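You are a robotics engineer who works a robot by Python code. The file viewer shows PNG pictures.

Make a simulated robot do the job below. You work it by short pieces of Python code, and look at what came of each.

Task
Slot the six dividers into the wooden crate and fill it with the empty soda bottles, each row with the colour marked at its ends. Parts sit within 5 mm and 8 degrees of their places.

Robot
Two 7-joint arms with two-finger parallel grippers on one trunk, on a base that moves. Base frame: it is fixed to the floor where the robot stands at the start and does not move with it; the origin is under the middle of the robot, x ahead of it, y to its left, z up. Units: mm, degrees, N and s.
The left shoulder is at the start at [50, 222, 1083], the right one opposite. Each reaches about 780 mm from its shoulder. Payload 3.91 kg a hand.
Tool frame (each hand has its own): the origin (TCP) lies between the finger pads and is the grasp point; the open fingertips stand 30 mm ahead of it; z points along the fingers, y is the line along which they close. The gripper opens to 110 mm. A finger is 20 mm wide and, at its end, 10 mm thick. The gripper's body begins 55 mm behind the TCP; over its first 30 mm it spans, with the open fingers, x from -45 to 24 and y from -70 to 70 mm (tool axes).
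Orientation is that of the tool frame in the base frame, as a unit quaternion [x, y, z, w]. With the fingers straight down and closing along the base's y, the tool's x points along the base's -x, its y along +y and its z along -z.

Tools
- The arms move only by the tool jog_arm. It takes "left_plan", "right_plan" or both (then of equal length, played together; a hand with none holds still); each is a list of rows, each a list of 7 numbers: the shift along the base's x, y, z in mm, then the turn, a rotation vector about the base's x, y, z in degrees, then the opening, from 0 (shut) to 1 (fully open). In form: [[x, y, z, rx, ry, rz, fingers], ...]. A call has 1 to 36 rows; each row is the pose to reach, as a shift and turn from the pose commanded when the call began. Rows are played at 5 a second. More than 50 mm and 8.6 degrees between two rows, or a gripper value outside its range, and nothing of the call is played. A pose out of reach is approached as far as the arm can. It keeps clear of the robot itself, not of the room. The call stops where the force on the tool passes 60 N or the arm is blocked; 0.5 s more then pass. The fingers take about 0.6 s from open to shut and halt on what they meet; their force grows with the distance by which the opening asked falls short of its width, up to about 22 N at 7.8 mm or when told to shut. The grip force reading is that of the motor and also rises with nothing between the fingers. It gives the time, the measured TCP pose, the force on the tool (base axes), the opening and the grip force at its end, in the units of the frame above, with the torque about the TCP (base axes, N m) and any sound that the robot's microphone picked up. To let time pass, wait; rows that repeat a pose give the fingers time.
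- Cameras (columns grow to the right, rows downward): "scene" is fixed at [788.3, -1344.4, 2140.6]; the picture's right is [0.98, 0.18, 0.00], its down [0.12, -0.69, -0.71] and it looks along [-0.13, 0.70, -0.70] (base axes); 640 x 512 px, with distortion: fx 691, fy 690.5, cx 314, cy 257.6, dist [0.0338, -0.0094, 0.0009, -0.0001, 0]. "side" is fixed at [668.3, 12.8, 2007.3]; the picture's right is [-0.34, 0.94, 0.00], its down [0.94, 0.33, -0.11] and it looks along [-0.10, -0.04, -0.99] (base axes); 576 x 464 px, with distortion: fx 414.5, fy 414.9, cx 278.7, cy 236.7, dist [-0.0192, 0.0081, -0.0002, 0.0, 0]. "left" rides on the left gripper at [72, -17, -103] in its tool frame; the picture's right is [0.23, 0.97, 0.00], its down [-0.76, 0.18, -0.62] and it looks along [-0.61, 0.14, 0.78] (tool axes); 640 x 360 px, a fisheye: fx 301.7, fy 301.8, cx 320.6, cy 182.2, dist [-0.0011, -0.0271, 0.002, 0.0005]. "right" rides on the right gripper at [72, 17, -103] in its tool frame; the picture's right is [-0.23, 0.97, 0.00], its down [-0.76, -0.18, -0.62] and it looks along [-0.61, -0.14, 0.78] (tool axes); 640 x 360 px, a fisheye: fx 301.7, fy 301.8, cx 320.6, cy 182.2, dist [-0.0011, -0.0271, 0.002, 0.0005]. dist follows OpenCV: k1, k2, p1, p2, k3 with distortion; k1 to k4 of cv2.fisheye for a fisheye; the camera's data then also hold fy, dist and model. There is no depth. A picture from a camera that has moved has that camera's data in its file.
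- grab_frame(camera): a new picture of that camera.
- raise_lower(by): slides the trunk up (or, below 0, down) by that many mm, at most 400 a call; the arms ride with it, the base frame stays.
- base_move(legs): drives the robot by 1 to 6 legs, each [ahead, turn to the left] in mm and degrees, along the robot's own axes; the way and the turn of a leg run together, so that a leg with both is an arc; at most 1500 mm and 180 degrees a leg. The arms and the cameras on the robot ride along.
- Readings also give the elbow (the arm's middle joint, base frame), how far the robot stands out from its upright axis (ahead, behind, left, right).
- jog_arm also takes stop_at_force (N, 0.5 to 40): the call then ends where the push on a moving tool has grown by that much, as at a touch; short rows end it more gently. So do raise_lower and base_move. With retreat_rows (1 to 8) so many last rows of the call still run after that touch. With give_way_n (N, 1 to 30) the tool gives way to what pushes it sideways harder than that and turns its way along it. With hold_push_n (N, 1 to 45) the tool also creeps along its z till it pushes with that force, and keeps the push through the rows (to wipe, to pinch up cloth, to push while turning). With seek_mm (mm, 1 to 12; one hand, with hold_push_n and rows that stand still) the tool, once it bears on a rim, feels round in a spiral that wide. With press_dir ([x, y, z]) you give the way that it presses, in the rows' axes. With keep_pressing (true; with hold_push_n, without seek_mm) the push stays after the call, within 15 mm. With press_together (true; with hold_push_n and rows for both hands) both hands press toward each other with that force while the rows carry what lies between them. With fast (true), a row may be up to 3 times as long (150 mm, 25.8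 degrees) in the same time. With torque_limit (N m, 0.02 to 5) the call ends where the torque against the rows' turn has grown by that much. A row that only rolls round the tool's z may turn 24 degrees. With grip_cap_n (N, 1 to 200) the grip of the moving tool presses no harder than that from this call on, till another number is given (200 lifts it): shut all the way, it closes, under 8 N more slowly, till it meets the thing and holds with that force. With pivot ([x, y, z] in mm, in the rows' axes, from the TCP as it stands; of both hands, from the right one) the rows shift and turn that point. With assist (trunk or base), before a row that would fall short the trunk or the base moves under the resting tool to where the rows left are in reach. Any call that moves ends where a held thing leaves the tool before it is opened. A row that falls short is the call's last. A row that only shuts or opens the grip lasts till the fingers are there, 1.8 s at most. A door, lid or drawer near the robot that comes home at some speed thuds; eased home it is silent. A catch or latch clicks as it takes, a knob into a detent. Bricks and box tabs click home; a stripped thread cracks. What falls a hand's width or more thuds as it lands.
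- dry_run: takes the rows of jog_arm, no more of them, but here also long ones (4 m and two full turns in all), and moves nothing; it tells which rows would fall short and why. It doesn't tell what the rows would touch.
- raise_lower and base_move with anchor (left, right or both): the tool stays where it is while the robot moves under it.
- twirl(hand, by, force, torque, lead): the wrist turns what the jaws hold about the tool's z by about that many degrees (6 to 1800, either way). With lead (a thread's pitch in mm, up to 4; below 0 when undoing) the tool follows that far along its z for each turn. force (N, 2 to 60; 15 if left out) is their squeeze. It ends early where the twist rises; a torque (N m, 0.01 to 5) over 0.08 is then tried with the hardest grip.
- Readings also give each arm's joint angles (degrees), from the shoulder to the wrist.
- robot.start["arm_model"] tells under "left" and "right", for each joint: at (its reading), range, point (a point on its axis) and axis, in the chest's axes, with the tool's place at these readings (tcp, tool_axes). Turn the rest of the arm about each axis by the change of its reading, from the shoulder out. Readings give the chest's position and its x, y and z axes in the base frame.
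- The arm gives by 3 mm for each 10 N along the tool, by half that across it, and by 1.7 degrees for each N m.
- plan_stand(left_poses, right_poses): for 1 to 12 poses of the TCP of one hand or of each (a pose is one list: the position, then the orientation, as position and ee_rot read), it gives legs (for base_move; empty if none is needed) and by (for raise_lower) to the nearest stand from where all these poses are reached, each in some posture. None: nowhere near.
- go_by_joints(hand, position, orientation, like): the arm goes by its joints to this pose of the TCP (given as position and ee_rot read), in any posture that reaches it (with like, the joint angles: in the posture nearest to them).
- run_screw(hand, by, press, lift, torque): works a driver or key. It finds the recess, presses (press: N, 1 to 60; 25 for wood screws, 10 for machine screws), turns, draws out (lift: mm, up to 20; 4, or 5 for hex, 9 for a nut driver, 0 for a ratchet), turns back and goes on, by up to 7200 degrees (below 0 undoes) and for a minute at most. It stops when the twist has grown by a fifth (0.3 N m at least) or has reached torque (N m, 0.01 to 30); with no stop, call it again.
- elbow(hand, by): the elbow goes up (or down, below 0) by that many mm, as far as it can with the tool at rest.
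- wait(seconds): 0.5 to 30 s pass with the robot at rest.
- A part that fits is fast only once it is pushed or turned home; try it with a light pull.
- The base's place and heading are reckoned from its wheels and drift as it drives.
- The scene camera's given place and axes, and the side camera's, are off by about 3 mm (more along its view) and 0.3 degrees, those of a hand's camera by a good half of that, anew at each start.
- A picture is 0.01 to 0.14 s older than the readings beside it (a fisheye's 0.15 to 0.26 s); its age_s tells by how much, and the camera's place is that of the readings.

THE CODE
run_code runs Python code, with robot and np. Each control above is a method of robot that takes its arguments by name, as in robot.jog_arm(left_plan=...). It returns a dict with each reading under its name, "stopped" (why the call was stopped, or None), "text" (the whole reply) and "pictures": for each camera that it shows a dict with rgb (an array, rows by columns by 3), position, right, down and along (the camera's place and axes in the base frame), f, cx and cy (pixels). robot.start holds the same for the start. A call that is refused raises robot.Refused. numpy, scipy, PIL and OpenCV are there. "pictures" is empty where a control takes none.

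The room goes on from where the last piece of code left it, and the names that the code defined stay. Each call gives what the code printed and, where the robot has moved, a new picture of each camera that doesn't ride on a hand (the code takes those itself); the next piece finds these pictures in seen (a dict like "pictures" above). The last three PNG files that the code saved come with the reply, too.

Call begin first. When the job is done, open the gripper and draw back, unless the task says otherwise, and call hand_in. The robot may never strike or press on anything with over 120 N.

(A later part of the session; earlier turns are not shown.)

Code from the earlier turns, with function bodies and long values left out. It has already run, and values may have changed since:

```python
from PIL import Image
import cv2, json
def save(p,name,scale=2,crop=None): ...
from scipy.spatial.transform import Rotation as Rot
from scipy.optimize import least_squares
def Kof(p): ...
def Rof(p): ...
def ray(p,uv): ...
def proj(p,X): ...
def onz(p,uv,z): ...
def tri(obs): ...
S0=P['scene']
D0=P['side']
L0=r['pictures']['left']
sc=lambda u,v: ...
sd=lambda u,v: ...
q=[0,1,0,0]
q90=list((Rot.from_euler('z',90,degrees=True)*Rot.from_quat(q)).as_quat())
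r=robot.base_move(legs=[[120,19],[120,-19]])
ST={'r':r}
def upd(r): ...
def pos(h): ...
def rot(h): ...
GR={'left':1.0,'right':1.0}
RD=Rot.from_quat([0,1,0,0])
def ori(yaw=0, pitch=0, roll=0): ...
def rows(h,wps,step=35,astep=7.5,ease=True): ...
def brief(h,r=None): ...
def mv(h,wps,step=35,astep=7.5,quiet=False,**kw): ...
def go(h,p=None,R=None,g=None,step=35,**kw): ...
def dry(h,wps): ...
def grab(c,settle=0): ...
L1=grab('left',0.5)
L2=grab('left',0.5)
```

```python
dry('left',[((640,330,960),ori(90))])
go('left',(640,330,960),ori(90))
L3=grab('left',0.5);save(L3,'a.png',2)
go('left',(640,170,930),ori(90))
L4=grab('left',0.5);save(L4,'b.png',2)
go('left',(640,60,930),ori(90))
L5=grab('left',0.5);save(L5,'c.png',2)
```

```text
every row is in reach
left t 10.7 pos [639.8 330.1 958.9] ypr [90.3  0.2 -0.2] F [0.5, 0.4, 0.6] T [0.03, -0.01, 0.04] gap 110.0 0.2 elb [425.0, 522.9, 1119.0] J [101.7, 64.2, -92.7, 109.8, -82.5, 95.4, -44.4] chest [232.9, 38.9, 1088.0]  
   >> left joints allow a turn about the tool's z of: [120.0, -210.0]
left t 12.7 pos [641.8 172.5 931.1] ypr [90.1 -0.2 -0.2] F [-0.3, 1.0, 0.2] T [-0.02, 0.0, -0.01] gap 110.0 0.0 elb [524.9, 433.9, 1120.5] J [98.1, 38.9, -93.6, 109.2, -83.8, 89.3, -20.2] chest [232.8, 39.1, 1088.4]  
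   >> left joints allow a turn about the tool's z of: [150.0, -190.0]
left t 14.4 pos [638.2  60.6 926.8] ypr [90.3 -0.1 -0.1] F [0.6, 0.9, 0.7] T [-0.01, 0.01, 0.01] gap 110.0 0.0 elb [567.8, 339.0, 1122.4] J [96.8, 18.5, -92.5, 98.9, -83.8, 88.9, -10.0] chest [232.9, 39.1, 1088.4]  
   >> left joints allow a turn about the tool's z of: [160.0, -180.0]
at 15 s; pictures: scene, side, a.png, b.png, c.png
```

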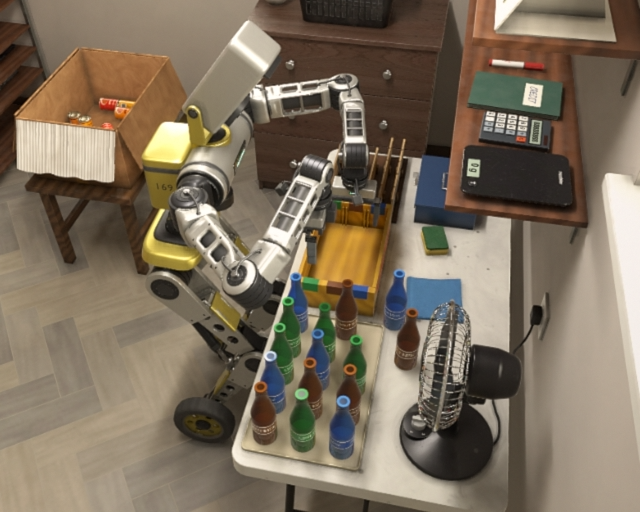

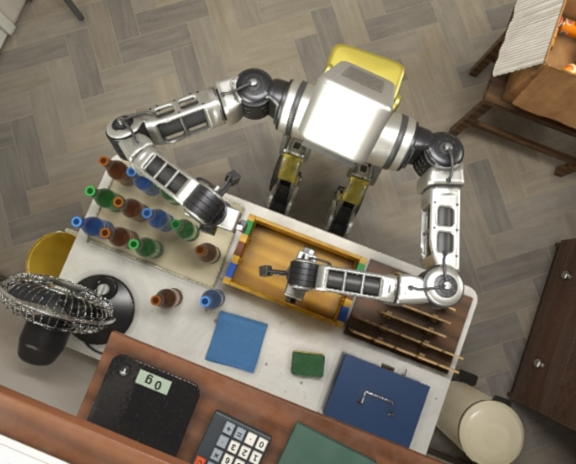

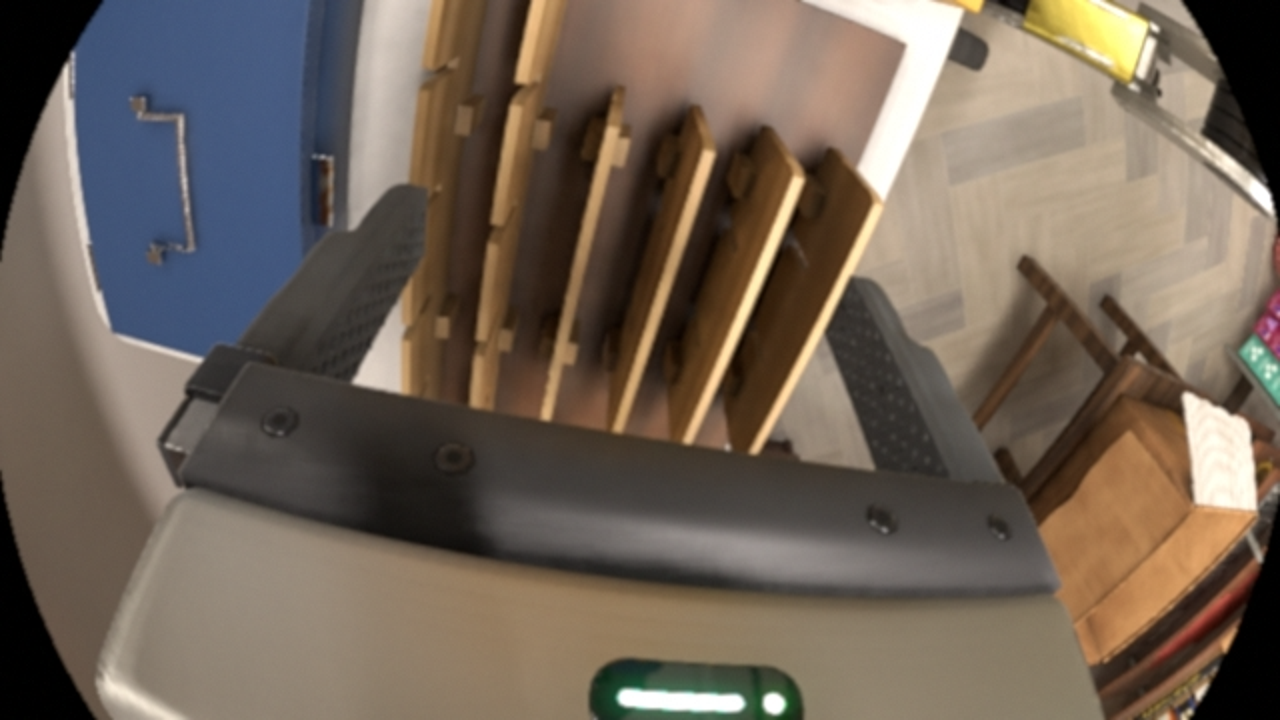

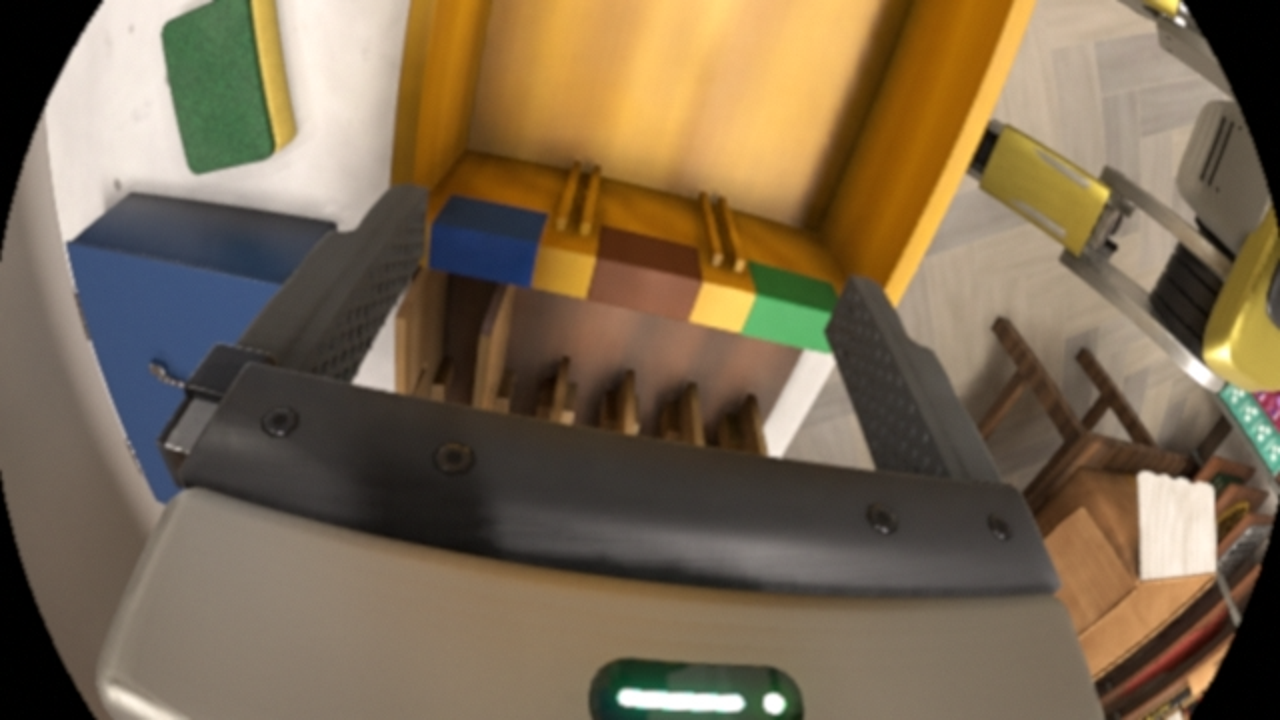

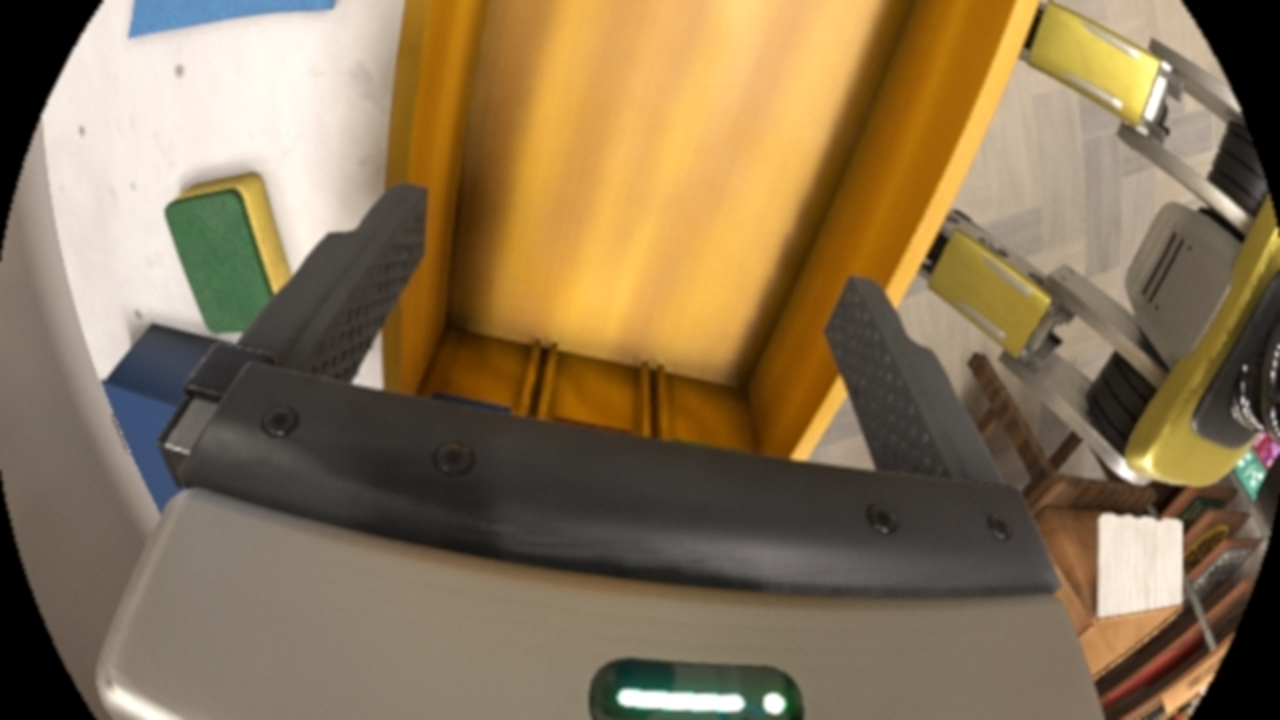

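```python
dry('right',[((580,-400,1080),ori(0))])
go('right',(580,-400,1080),ori(0))
dry('left',[((620,60,960),ori(135)),((600,60,960),ori(180))])
mv('left',[((620,60,960),ori(135)),((600,60,960),ori(180))])
L6=grab('left',0.5);brief('left');save(L6,'a.png',2)
dry('left',[((610,0,960),ori(225)),((620,-60,940),ori(260))])
```

```text
every row is in reach
right t 16.7 pos [ 577.8 -401.  1081.8] ypr [-0.2  0.   0.1] F [-0.4, -0.2, 0.6] T [0.0, 0.03, 0.0] gap 110.1 0.1 elb [330.5, -472.5, 1141.9] J [148.4, 80.1, -120.1, 99.6, -75.8, 115.6, -159.5] chest [233.0, 39.8, 1090.6]  
   >> right joints allow a turn about the tool's z of: [330.0, -10.0]
every row is in reach
left t 19.8 pos [599.3  57.3 962. ] ypr [-179.8   -0.2    0.3] F [-0.2, 0.8, -0.8] T [0.04, 0.0, 0.0] gap 110.0 0.1 elb [557.9, 342.1, 1165.4] J [105.8, 19.4, -94.6, 106.3, -75.3, 86.3, 85.8] chest [232.5, 38.6, 1086.8]  
   >> left joints allow a turn about the tool's z of: [260.0, -130.0]
left t 20.3 pos [599.6  57.3 962.3] ypr [-179.9   -0.1    0.3] F [0.1, 0.3, -0.4] T [0.0, 0.01, -0.05] gap 110.0 0.1 elb [557.9, 342.1, 1165.4] J [105.8, 19.4, -94.6, 106.2, -75.3, 86.3, 85.6] chest [232.5, 38.6, 1086.8]  
every row is in reach
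at 20 s; pictures: scene, side, a.png
```

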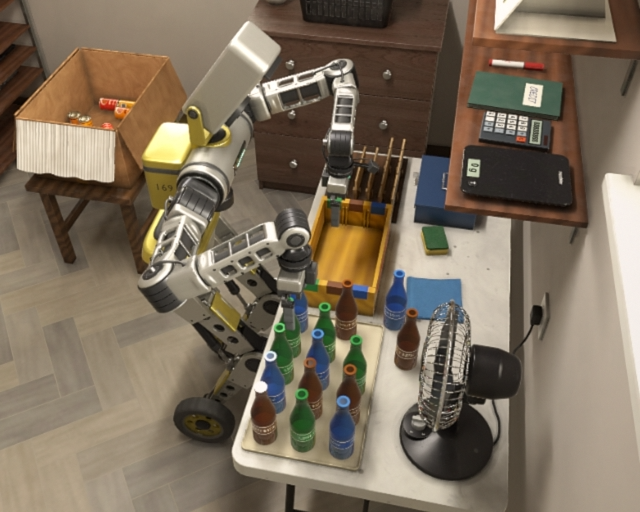

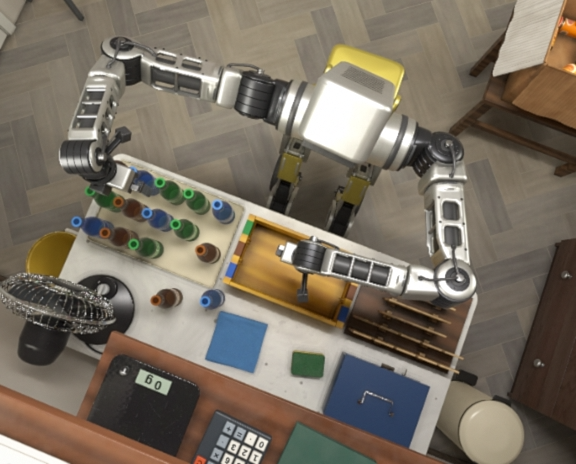

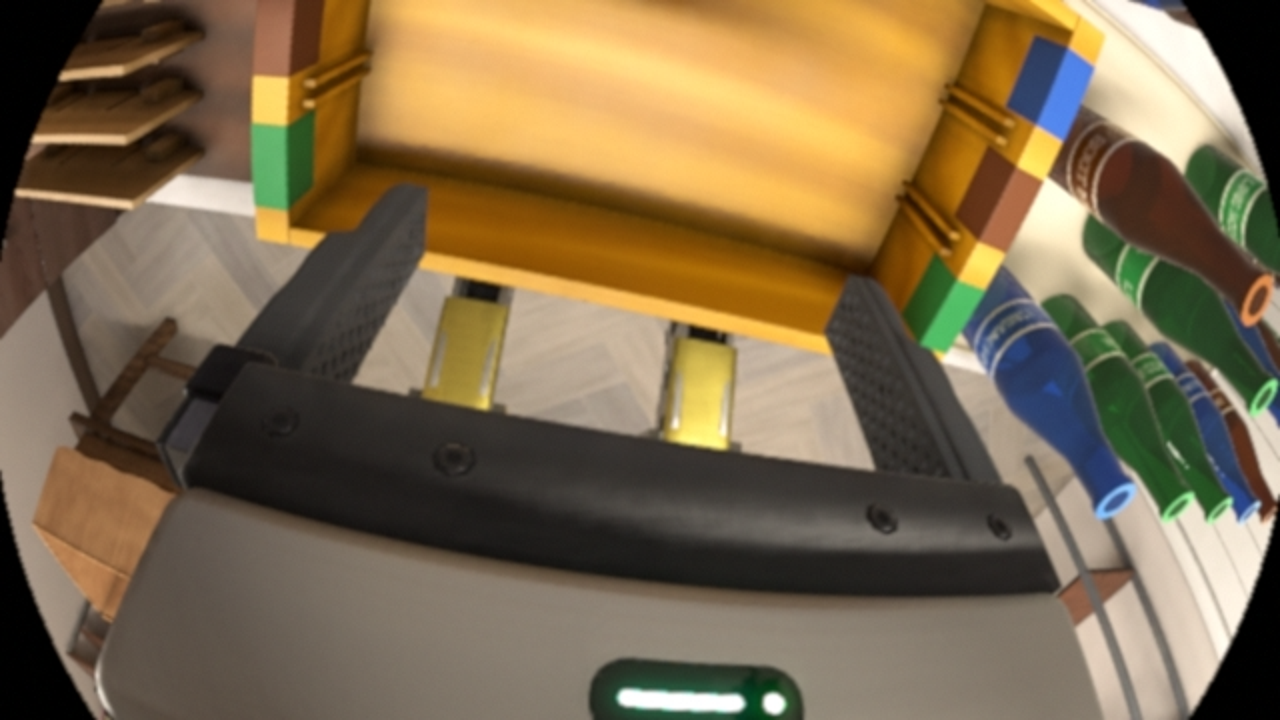

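```python
mv('left',[((610,0,960),ori(225)),((620,-70,930),ori(255))])
L7=grab('left',0.5);brief('left');save(L7,'a.png',2)
mv('left',[((610,0,960),ori(225)),((560,60,960),ori(180))])
L8=grab('left',0.5);brief('left');save(L8,'b.png',2)
mv('left',[((620,-20,930),ori(90))])
L9=grab('left',0.5);brief('left');save(L9,'c.png',2)
```

```text
left t 22.9 pos [617.9 -68.7 929.4] ypr [-105.1    0.    -0.3] F [-0.3, -0.5, 0.2] T [-0.01, 0.0, 0.03] gap 110.0 0.1 elb [564.7, 210.9, 1161.9] J [105.6, -6.4, -101.5, 80.0, -72.0, 80.2, 158.0] chest [232.4, 38.7, 1086.8]  
   >> left joints allow a turn about the tool's z of: [330.0, -30.0]
left t 23.4 pos [617.9 -68.6 929.1] ypr [-105.3   -0.1   -0.1] F [0.2, -0.3, -0.3] T [0.03, 0.03, 0.02] gap 110.0 0.0 elb [564.7, 210.9, 1161.9] J [105.6, -6.3, -101.5, 80.2, -72.1, 80.1, 157.9] chest [232.5, 38.6, 1086.8]  
left t 26.0 pos [561.4  58.6 959.5] ypr [-179.7    0.2    0.2] F [0.0, -0.1, 0.7] T [-0.02, -0.03, -0.01] gap 110.0 0.0 elb [553.3, 347.7, 1168.9] J [106.9, 20.2, -94.3, 114.3, -75.2, 84.8, 92.9] chest [232.0, 39.3, 1087.6]  
   >> left joints allow a turn about the tool's z of: [260.0, -130.0]
left t 26.5 pos [561.5  58.6 959.4] ypr [-179.5    0.1    0.2] F [0.0, 0.2, 0.2] T [0.0, 0.04, 0.01] gap 110.0 0.0 elb [553.3, 347.7, 1168.9] J [106.8, 20.2, -94.4, 114.2, -75.1, 84.8, 93.0] chest [232.0, 39.4, 1087.6]  
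left t 29.4 pos [620.9 -19.7 929.4] ypr [89.8 -0.2 -0.1] F [0.0, 0.3, 0.1] T [0.01, 0.01, 0.02] gap 110.0 0.1 elb [578.0, 264.9, 1124.6] J [97.2, 4.1, -92.1, 90.0, -82.8, 88.6, -5.0] chest [232.0, 39.3, 1087.6]  
   >> left joints allow a turn about the tool's z of: [160.0, -180.0]
left t 29.9 pos [620.7 -19.6 929.4] ypr [89.9 -0.1 -0.1] F [0.3, -0.3, -0.2] T [0.0, -0.02, -0.02] gap 110.0 0.2 elb [578.0, 264.9, 1124.6] J [97.2, 4.2, -92.1, 90.1, -82.9, 88.5, -4.7] chest [231.9, 39.4, 1087.6]
at 30 s; pictures: scene, side, a.png, b.png, c.png
```

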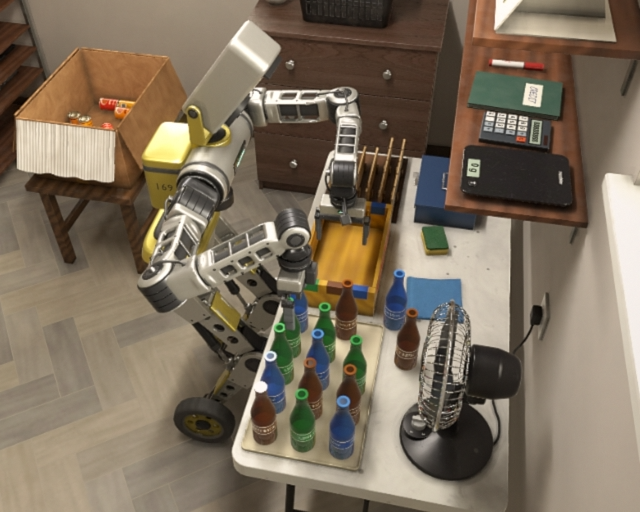

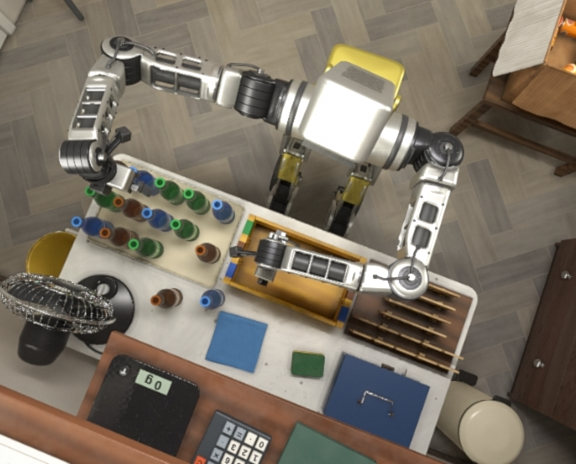

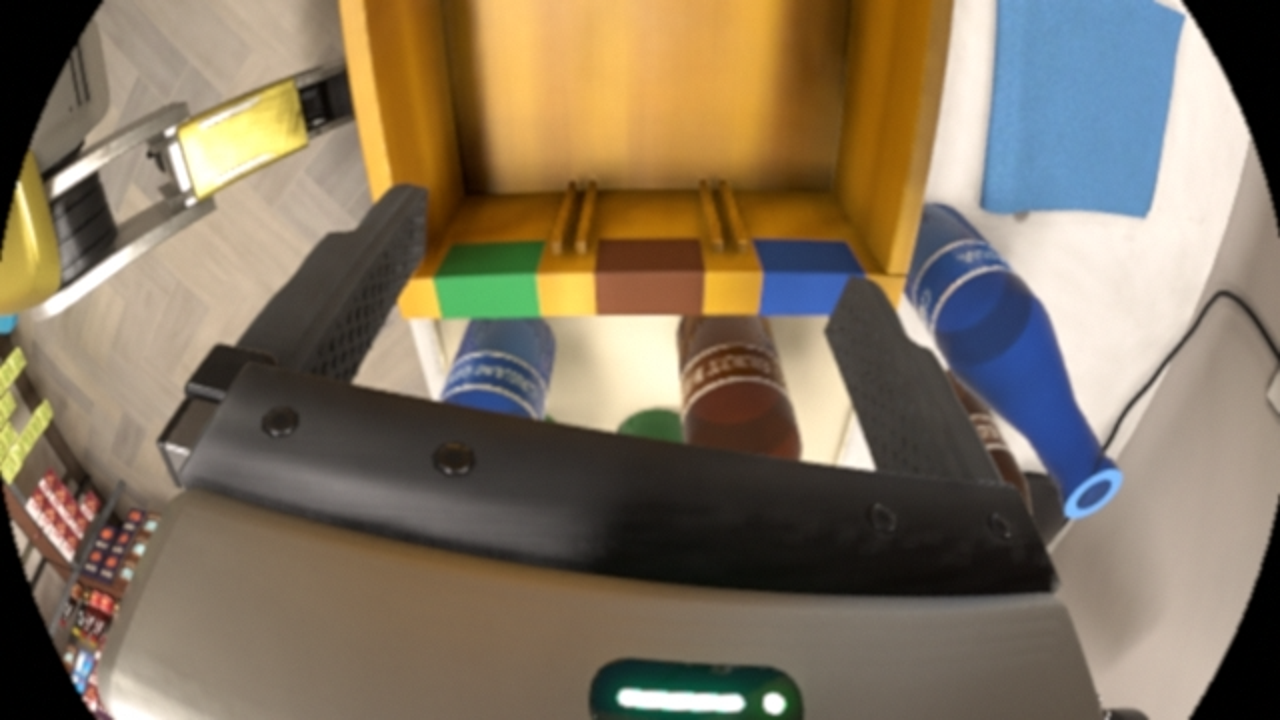

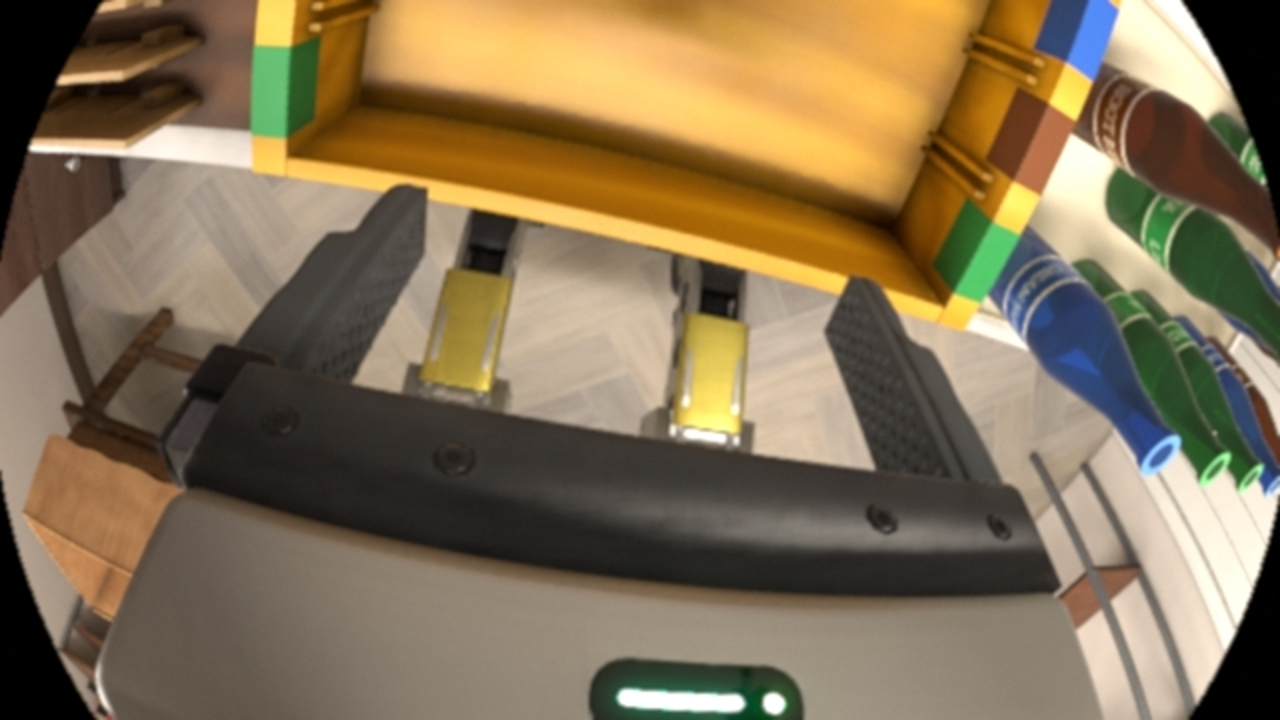

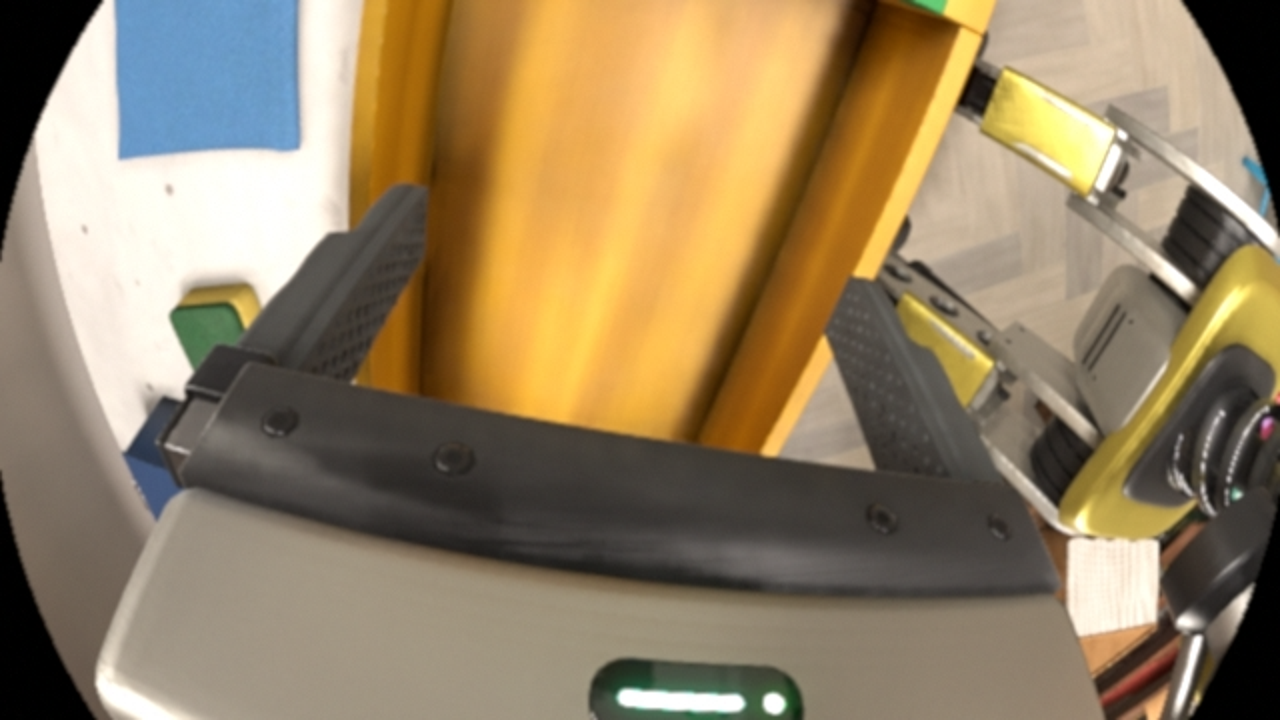

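```python
h2=lambda u,v:np.array([(u+.5)/2-.5,(v+.5)/2-.5])
obs={
'Lb_no':[(L4,(531,286)),(L2,(271,208))],
'Lb_ni':[(L4,(539,247)),(L2,(304,204))],
'Lr_fo':[(L4,(587,297)),(L1,(914,283)),(L2,(301,167))],
}
del obs
obs={
# left end (+y)
'Lb_no':[(L4,(531,286)),(L2,(301,204))],
'Lb_ni':[(L4,(539,247)),(L2,(270,206))],
'Lr_fo':[(L4,(587,297)),(L1,(913,283)),(L2,(300,166))],
'Lr_fi':[(L4,(596,259)),(L1,(886,273)),(L2,(270,165))],
'Lr_no':[(L4,(689,320)),(L1,(947,221)),(L2,(302,91)),(L6,(253,74))],
'Lr_ni':[(L4,(700,281)),(L1,(918,209)),(L2,(270,89)),(L6,(289,75))],
'Lg_fo':[(L4,(742,333)),(L1,(966,183)),(L2,(304,47)),(L6,(251,123)),(L8,(253,46))],
'Lg_fi':[(L4,(755,293)),(L1,(936,172)),(L2,(272,45)),(L6,(287,125)),(L8,(292,47))],
'Lg_no':[(L1,(997,115)),(L6,(255,208)),(L8,(251,135))],
'Lg_ni':[(L1,(967,101)),(L6,(288,210)),(L8,(287,138))],
# right end
'Rg_fo':[(L7,(540,316)),(L1,(275,28)),(L6,(985,290)),(L8,(1021,235))],
'Rg_fi':[(L7,(537,274)),(L1,(307,29)),(L6,(953,281)),(L8,(991,222))],
'Rg_no':[(L7,(441,318)),(L6,(946,352)),(L8,(980,301))],
'Rg_ni':[(L7,(433,277)),(L6,(920,345)),(L8,(953,293))],
'Rr_no':[(L7,(597,315)),(L1,(272,72)),(L6,(1006,252)),(L8,(1041,195))],
'Rr_ni':[(L7,(596,272)),(L1,(303,73)),(L6,(977,240)),(L8,(1012,180))],
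'Rr_fo':[(L7,(703,314)),(L1,(271,146)),(L6,(1044,180)),(L8,(1076,120))],
'Rr_fi':[(L7,(704,271)),(L1,(302,148)),(L6,(1013,166)),(L8,(1046,104))],
'Rb_no':[(L7,(760,314)),(L1,(272,186)),(L6,(1063,141)),(L8,(1092,80))],
'Rb_ni':[(L7,(763,271)),(L1,(301,188)),(L6,(1034,124)),(L8,(1064,61))],
'Rb_fo':[(L1,(276,252)),(L6,(1094,66))],
'Rb_fi':[(L1,(303,256)),(L6,(1068,47))],
}
for k,o in obs.items(): print(k,*tri([(p,h2(*uv)) for p,uv in o]))
def corr(p,c):
    # c: 3 shift (tool axes, mm), 3 rot (tool axes, deg)
    q=dict(p);R=p['R']
    q['position']=p['position']+R.apply(c[:3])
    dR=Rot.from_rotvec(R.apply(np.radians(c[3:6])))
    for k in('right','down','along'): q[k]=dR.apply(p[k])
    return q
def res(c):
    out=[]
    for k,o in obs.items():
        oo=[(corr(p,c),h2(*uv)) for p,uv in o]
        X,_=tri(oo)
        for p,uv in oo: out+=list(proj(p,X)-uv)
    return np.r_[np.array(out)/0.7,c[:3]/1.7,c[3:]/0.2]
s=least_squares(res,np.zeros(6),diff_step=None,x_scale=1);CL=s.x;print(CL.round(2).tolist(),np.std(res(np.zeros(6))),np.std(s.fun))
for k,o in obs.items(): print(k,*tri([(corr(p,CL),h2(*uv)) for p,uv in o]))
```

```text
Lb_no [673.1 228.1 828.8] [1.5, 1.1]
Lb_ni [673.4 208.8 832.2] [0.2, 0.2]
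Lr_fo [650.4 228.  828.2] [1.7, 0.6, 0.8]
Lr_fi [650.1 209.  828.9] [2.4, 1.7, 0.5]
Lr_no [608.6 230.2 829.4] [0.4, 1.4, 1.1, 2.6]
Lr_ni [608.5 210.5 829.1] [1.1, 1.9, 1.4, 2.7]
Lg_fo [584.8 231.2 830.5] [1.1, 2.3, 1.0, 2.5, 2.3]
Lg_fi [584.9 211.2 829.7] [1.6, 1.9, 1.6, 2.5, 2.1]
Lg_no [542.5 232.6 830. ] [2.3, 1.0, 1.6]
Lg_ni [542.6 213.1 828.9] [2.5, 1.5, 1.8]
Rg_fo [ 576.4 -129.   829.6] [2.4, 1.2, 1.3, 0.1]
Rg_fi [ 576.6 -108.4  829.6] [0.8, 2.2, 1.4, 0.5]
Rg_no [ 531.4 -131.2  823.7] [2.6, 1.2, 0.9]
Rg_ni [ 533.5 -109.1  827.3] [2.3, 1.7, 0.1]
Rr_no [ 599.7 -129.8  829. ] [2.4, 1.5, 1.3, 0.2]
Rr_ni [ 600.  -110.6  827.4] [1.8, 2.1, 1.0, 0.7]
Rr_fo [ 642.6 -133.   825.9] [2.0, 1.0, 0.7, 0.1]
Rr_fi [ 642.  -112.2  825.6] [1.1, 1.5, 0.8, 0.7]
Rb_no [ 665.8 -132.5  827.2] [1.4, 1.1, 0.5, 0.6]
Rb_ni [ 665.9 -113.6  824.9] [1.6, 1.6, 0.5, 0.6]
Rb_fo [ 709.9 -135.3  825.7] [0.3, 0.4]
Rb_fi [ 710.5 -116.6  824.5] [0.4, 0.5]
[-0.26, 0.69, 0.33, -0.16, -0.08, 0.01] 1.2404969719167087 0.8551160799182089
Lb_no [672.7 229.3 828.3] [0.3, 0.3]
Lb_ni [673.  210.  831.6] [1.5, 1.0]
Lr_fo [650.4 229.3 828.2] [0.7, 0.7, 0.4]
Lr_fi [650.  210.3 828.9] [1.3, 1.1, 0.6]
Lr_no [608.4 230.9 828.9] [1.6, 0.8, 0.4, 0.9]
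Lr_ni [608.3 211.2 828.6] [0.8, 0.7, 0.5, 0.9]
Lg_fo [584.5 231.6 829.7] [1.1, 0.8, 0.2, 1.3, 1.3]
Lg_fi [584.6 211.5 828.9] [0.1, 1.0, 0.6, 1.2, 1.7]
Lg_no [543.  230.6 832.1] [0.6, 0.5, 0.9]
Lg_ni [543.1 211.2 831.2] [0.8, 1.1, 1.4]
Rg_fo [ 577.  -127.1  832.7] [0.9, 0.6, 1.2, 0.9]
Rg_fi [ 577.2 -106.9  832.5] [0.9, 0.4, 0.7, 0.8]
Rg_no [ 533.  -129.7  827.3] [1.5, 1.0, 0.2]
Rg_ni [ 535.1 -107.9  830.8] [1.3, 1.5, 0.7]
Rr_no [ 600.1 -127.7  832.4] [1.0, 0.4, 1.2, 0.8]
Rr_ni [ 600.4 -108.9  830.7] [0.3, 0.4, 0.8, 1.0]
Rr_fo [ 642.3 -130.4  829.9] [0.7, 0.6, 1.1, 0.7]
Rr_fi [ 641.7 -110.1  829.4] [0.3, 0.3, 0.7, 1.1]
Rb_no [ 665.  -129.8  831.4] [0.2, 0.4, 1.0, 0.6]
Rb_ni [ 665.2 -111.3  829. ] [0.4, 0.2, 0.7, 0.7]
Rb_fo [ 708.3 -132.   829.7] [0.5, 0.6]
Rb_fi [ 708.8 -113.6  828.6] [0.4, 0.5]
at 30 s; pictures: none, as the robot has not moved
```

```python
from PIL import ImageDraw
def cc(p):
    if 'R' in p and not p.get('done'):
        q=corr(p,CAL[p.get('hand','left')]);q['done']=True;return q
    return p
CAL={'left':CL,'right':np.zeros(6)}
def grab(c,settle=0):
    if settle: upd(robot.wait(seconds=settle))
    r=robot.grab_frame(camera=c); p=r['pictures'][c]
    if c in('left','right'): p['tcp']=pos(c);p['R']=rot(c);p['hand']=c
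    return p
def plane(p,O,U,V,ur,vr,s=6,grid=10,gain=1.0):
    # image columns along U, rows along V
    p=cc(p)
    us=np.arange(ur[0],ur[1],1/s)+.5/s;vs=np.arange(vr[0],vr[1],1/s)+.5/s
    uu,vv=np.meshgrid(us,vs)
    X=np.array(O,float)+uu[...,None]*np.array(U,float)+vv[...,None]*np.array(V,float)
    uv=proj(p,X.reshape(-1,3)).reshape(len(vs),len(us),2).astype(np.float32)
    a=cv2.remap(p['rgb'],uv[...,0],uv[...,1],cv2.INTER_CUBIC)
    a=np.clip(a*float(gain),0,255).astype(np.uint8)
    im=Image.fromarray(a)
    if grid:
        d=ImageDraw.Draw(im)
        for u in np.arange(np.ceil(ur[0]/grid)*grid,ur[1],grid):
            x=(u-ur[0])*s;d.line([(x,0),(x,10)],fill=(0,255,255));d.text((x+2,10),'%d'%u,fill=(0,255,255))
            for v in np.arange(np.ceil(vr[0]/grid)*grid,vr[1],grid):
                y=(v-vr[0])*s;d.line([(x-2,y),(x+2,y)],fill=(0,255,255));d.line([(x,y-2),(x,y+2)],fill=(0,255,255))
        for v in np.arange(np.ceil(vr[0]/grid)*grid,vr[1],grid):
            y=(v-vr[0])*s;d.text((2,y-5),'%d'%v,fill=(0,255,255))
    return im
def stack(ims,name,vert=True):
    W=max(i.width for i in ims) if vert else sum(i.width+4 for i in ims)
    H=sum(i.height+4 for i in ims) if vert else max(i.height for i in ims)
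    o=Image.new('RGB',(W,H));k=0
    for i in ims:
        o.paste(i,(0,k) if vert else (k,0));k+=(i.height if vert else i.width)+4
    o.save(name)
CY=-1.49;CC=np.array([625.3,50.6,0])
ex=np.array([np.cos(np.radians(CY)),np.sin(np.radians(CY)),0]);ey=np.array([-ex[1],ex[0],0]);ez=np.array([0,0,1.])
stack([plane(L4,CC+ez*818,ex,ey,(-60,60),(135,185),10),plane(L7,CC+ez*818,ex,ey,(-60,60),(-185,-135),10)],'a.png')
stack([plane(L4,CC+ey*156,ex,-ez,(-110,110),(-840,-740),5),plane(L5,CC+ey*156,ex,-ez,(-110,110),(-840,-740),5),plane(L7,CC-ey*156,ex,-ez,(-110,110),(-840,-740),5)],'b.png')
stack([plane(L2,(0,0,826),(0,1,0),(1,0,0),(220,580),(520,760),3.5,20)],'c.png')
```

```text
at 30 s; pictures: a.png, b.png, c.png
```

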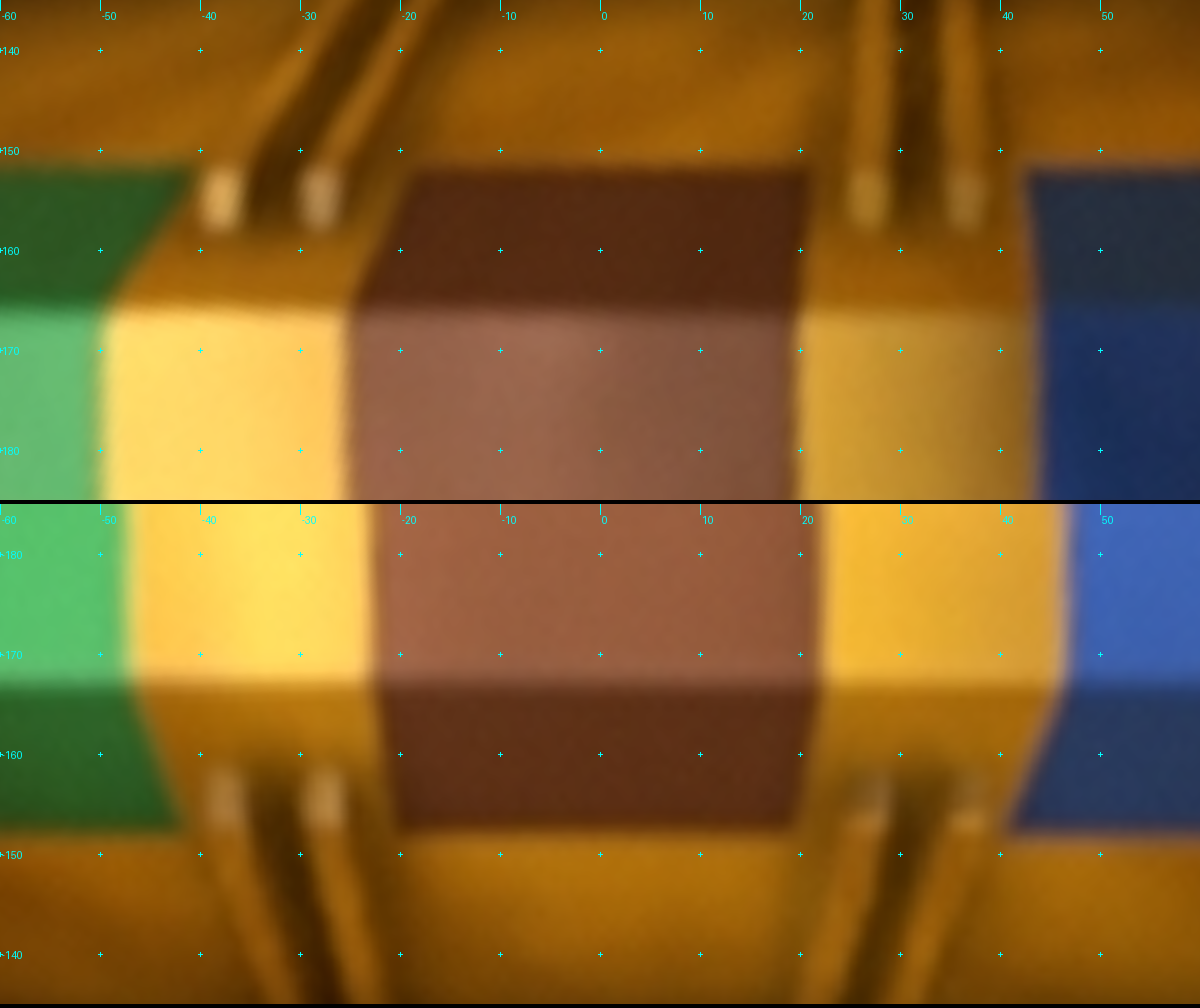

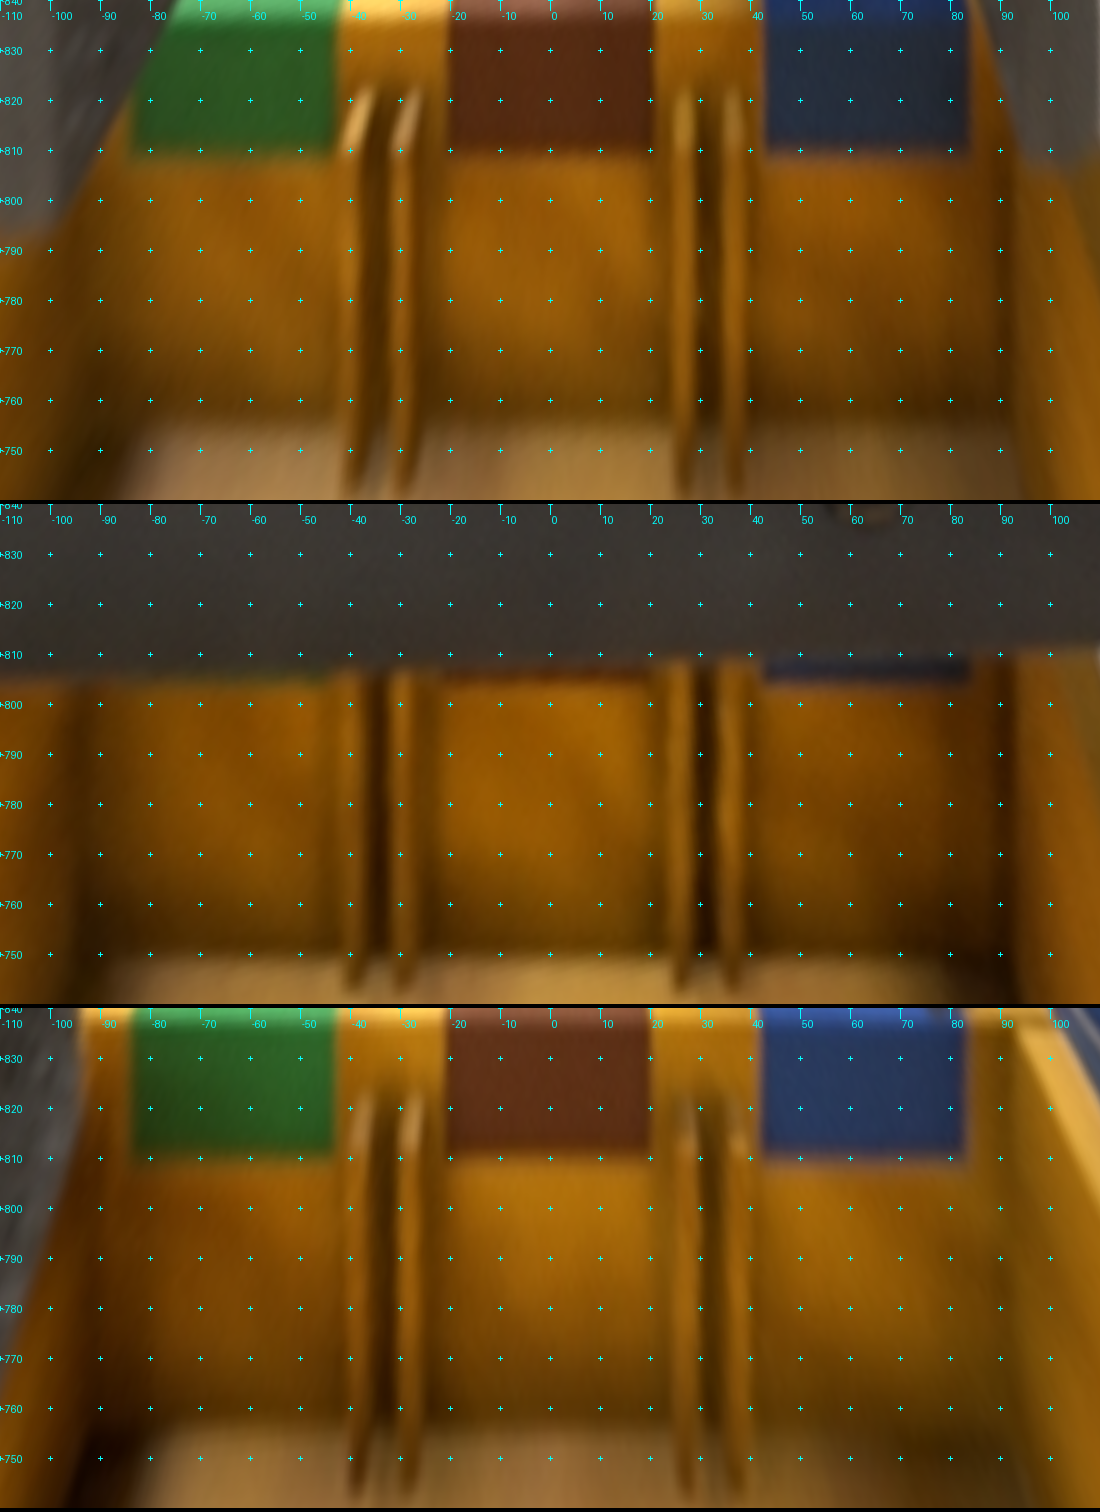

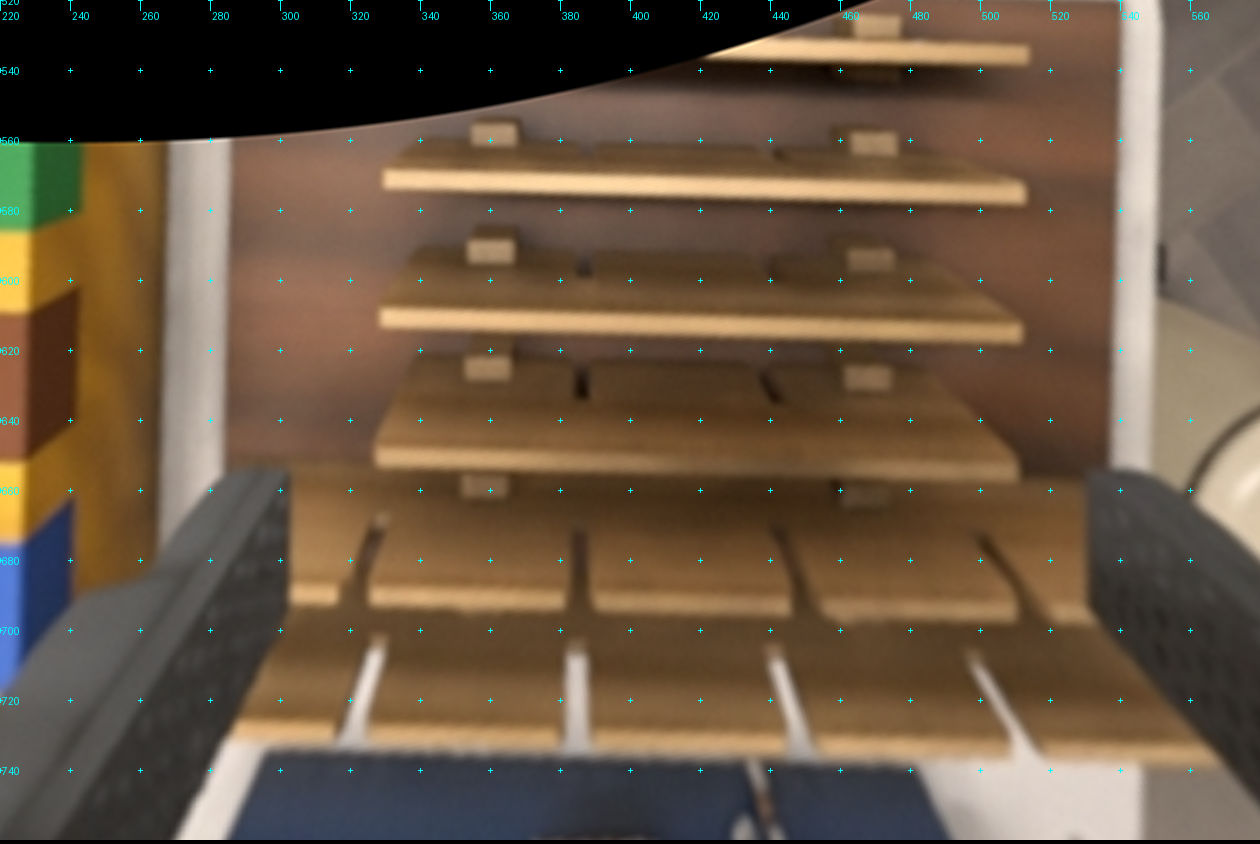

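```python
from scipy.ndimage import map_coordinates, gaussian_filter
# mask of the gripper in the left picture (open fingers)
def mkmask(polys):
    m=Image.new('L',(640,360),255);d=ImageDraw.Draw(m)
    for pl in polys: d.polygon([(u/2,v/2) for u,v in pl],fill=0)
    m=np.array(m);yy,xx=np.mgrid[:360,:640]
    m[np.hypot(xx-320.6,yy-182.2)>310]=0
    return cv2.erode(m,np.ones((9,9),np.uint8),borderValue=0)>0
MASKL=mkmask([[(160,440),(190,380),(215,345),(240,342),(330,233),(355,228),(392,184),(428,184),(426,255),(355,384),(876,466),(825,328),(850,277),(878,280),(912,338),(935,348),(1002,482),(1020,487),(1062,590),(1110,720),(95,720),(100,650),(180,490)]])
MASKR=MASKL[:,::-1]
def edges(p,segs,w=3.0,mask=None,step=2.0,minmag=6):
    # returns list of (seg index, t, uv, normal, mag)
    img=p['rgb'].astype(float);out=[]
    for i,(A,B) in enumerate(segs):
        a,b=proj(p,[A,B]);n=int(max(2,min(25,np.linalg.norm(a-b)/step)))
        ts=(np.arange(n)+.5)/n
        X=A+(B-A)*ts[:,None];uv=proj(p,X);uv2=proj(p,X+(B-A)*1e-3);tg=uv2-uv;tg/=np.linalg.norm(tg,axis=1)[:,None]
        for t,u,g in zip(ts,uv,tg):
            if not(3<u[0]<img.shape[1]-4 and 3<u[1]<img.shape[0]-4): continue
            if mask is not None and not mask[int(u[1]),int(u[0])]: continue
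            nr=np.array([-g[1],g[0]]);s=np.arange(-w-1,w+1.01,.25)
            pts=u+s[:,None]*nr
            pr=np.stack([map_coordinates(img[...,c],[pts[:,1],pts[:,0]],order=1,mode='nearest') for c in range(3)],1)
            gr=np.linalg.norm(pr[8:]-pr[:-8],axis=1)/2;ss=s[4:-4]
            k=int(np.argmax(gr))
            if gr[k]<minmag or k==0 or k==len(gr)-1: continue
            lo=k;hi=k
            while lo>0 and gr[lo-1]>0.7*gr[k]: lo-=1
            while hi<len(gr)-1 and gr[hi+1]>0.7*gr[k]: hi+=1
            ww=gr[lo:hi+1]-0.7*gr[k];off=(ww*ss[lo:hi+1]).sum()/ww.sum()
            out.append((i,t,u+off*nr,nr,gr[k]))
    return out
def crate_segs(q,cam=None):
    cx,cy,yaw,zt,Li,Lo,pt,hw,zb,Wi,Wo=q
    e1=np.array([np.cos(np.radians(yaw)),np.sin(np.radians(yaw)),0]);e2=np.array([-e1[1],e1[0],0])
    T=lambda x,y,z:np.array([cx,cy,z])+x*e1+y*e2
    S=[]
    for sg in(1,-1):
        for k in(-1,0,1):
            for s in(-1,1):
                x=k*pt+s*hw
                S.append((T(x,sg*(Li+3),zt),T(x,sg*(Lo-3),zt)))
                S.append((T(x,sg*Li,zt-5),T(x,sg*Li,zb+5)))
            S.append((T(k*pt-hw+4,sg*Li,zt),T(k*pt+hw-4,sg*Li,zt)))
            S.append((T(k*pt-hw+4,sg*Lo,zt),T(k*pt+hw-4,sg*Lo,zt)))
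            S.append((T(k*pt-hw+4,sg*Li,zb),T(k*pt+hw-4,sg*Li,zb)))
    for sg in(1,-1):
        for W in(Wi,Wo):
            S.append((T(sg*W,-150,zt),T(sg*W,0,zt)));S.append((T(sg*W,0,zt),T(sg*W,150,zt)))
    return S
def fit_views(segf,q0,views,qsig,cal=True,ws=(3,2,1.5),vs=(0.4,0.1),masks=None,hand='left',verbose=True,minmag=6):
    q0=np.array(q0,float);nq=len(q0);nv=len(views);c0=CAL[hand].copy()
    x=np.r_[q0,c0,np.zeros(6*nv)]
    cam=lambda x,j:corr(views[j],x[nq:nq+6]+x[nq+6+6*j:nq+12+6*j])
    for w in ws:
        E=[edges(cam(x,j),segf(x[:nq]),w,(masks[j] if masks else (MASKL if hand=='left' else MASKR)),minmag=minmag) for j in range(nv)]
        EE=[(np.array([e[0] for e in Ej],int),np.array([e[1] for e in Ej]),np.array([e[2] for e in Ej]),np.array([e[3] for e in Ej])) for Ej in E]
        def f(x):
            S=np.array(segf(x[:nq]));o=[]
            for j,(i,t,uv,nr) in enumerate(EE):
                if len(i)<2: continue
                X=S[i,0]+(S[i,1]-S[i,0])*t[:,None]
                d=((proj(cam(x,j),X)-uv)*nr).sum(1)/0.4
                o.append(np.sign(d)*np.sqrt(np.log1p(d*d)))
            cs=np.array([1.7]*3+[0.2]*3)
            pri=[(x[:nq]-q0)/qsig,(x[nq:nq+6]/cs if cal else (x[nq:nq+6]-c0)/1e-3),x[nq+6:]/np.tile([vs[0]]*3+[vs[1]]*3,nv)]
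            return np.concatenate(o+pri)
        s=least_squares(f,x,max_nfev=30,x_scale='jac');x=s.x
    if verbose:
        print('n',[len(e) for e in E],'cost',round(s.cost,1));print('q',x[:nq].round(2).tolist());print('cal',x[nq:nq+6].round(2).tolist())
        print(np.array2string(x[nq+6:].reshape(-1,6),precision=2))
    cams=[]
    for j in range(nv):
        c=cam(x,j);c['done']=True;cams.append(c)
    return x[:nq],x[nq:nq+6],cams
def overlay(p,segs,scale=2,crop=None):
    p=cc(p);im=Image.fromarray(p['rgb']);x0=y0=0
    if crop: im=im.crop(crop);x0,y0=crop[:2]
    im=im.resize((int(im.width*scale),int(im.height*scale)),Image.BICUBIC);d=ImageDraw.Draw(im)
    for A,B in segs:
        uv=(proj(p,np.array(A)+(np.array(B)-np.array(A))*np.linspace(0,1,12)[:,None])-[x0,y0]+.5)*scale-.5
        d.line([tuple(u) for u in uv],fill=(255,0,255))
    return im
import time
t=time.time()
VW=[L1,L2,L4,L5,L6,L7,L8,L9]
QC,c_,cams=fit_views(crate_segs,[625.3,50.6,-1.49,830,160,179.5,65.5,21.2,804,95,105],VW,np.array([3,3,1,3,3,3,2,2,4,4,4]))
print(time.time()-t)
stack([overlay(cams[0],crate_segs(QC),2,(0,0,640,240)),overlay(cams[2],crate_segs(QC),2,(0,0,640,240)),overlay(cams[5],crate_segs(QC),2,(0,0,640,240))],'a.png')
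```

```text
n [354, 164, 283, 80, 370, 286, 333, 78] cost 210.7
q [625.09, 50.26, -1.4, 831.45, 159.48, 179.58, 64.84, 21.04, 803.21, 94.77, 104.27]
cal [-0.56, 0.69, 0.34, -0.13, -0.09, 0.02]
[[ 0.91  0.09 -0.86 -0.14 -0.11  0.  ]
 [-0.12 -0.33 -0.35  0.07  0.05 -0.11]
 [-0.38  0.09  0.64  0.05  0.01 -0.02]
 [ 0.01 -0.48 -0.62  0.12 -0.04 -0.02]
 [-0.48  0.12  0.35 -0.01 -0.06  0.01]
 [-0.35  0.4   0.48 -0.04  0.02 -0.06]
 [ 0.78 -0.05  0.18 -0.06  0.14  0.12]
 [-0.4   0.19  0.19 -0.02 -0.04  0.09]]
11.908472776412964
at 30 s; pictures: a.png
```

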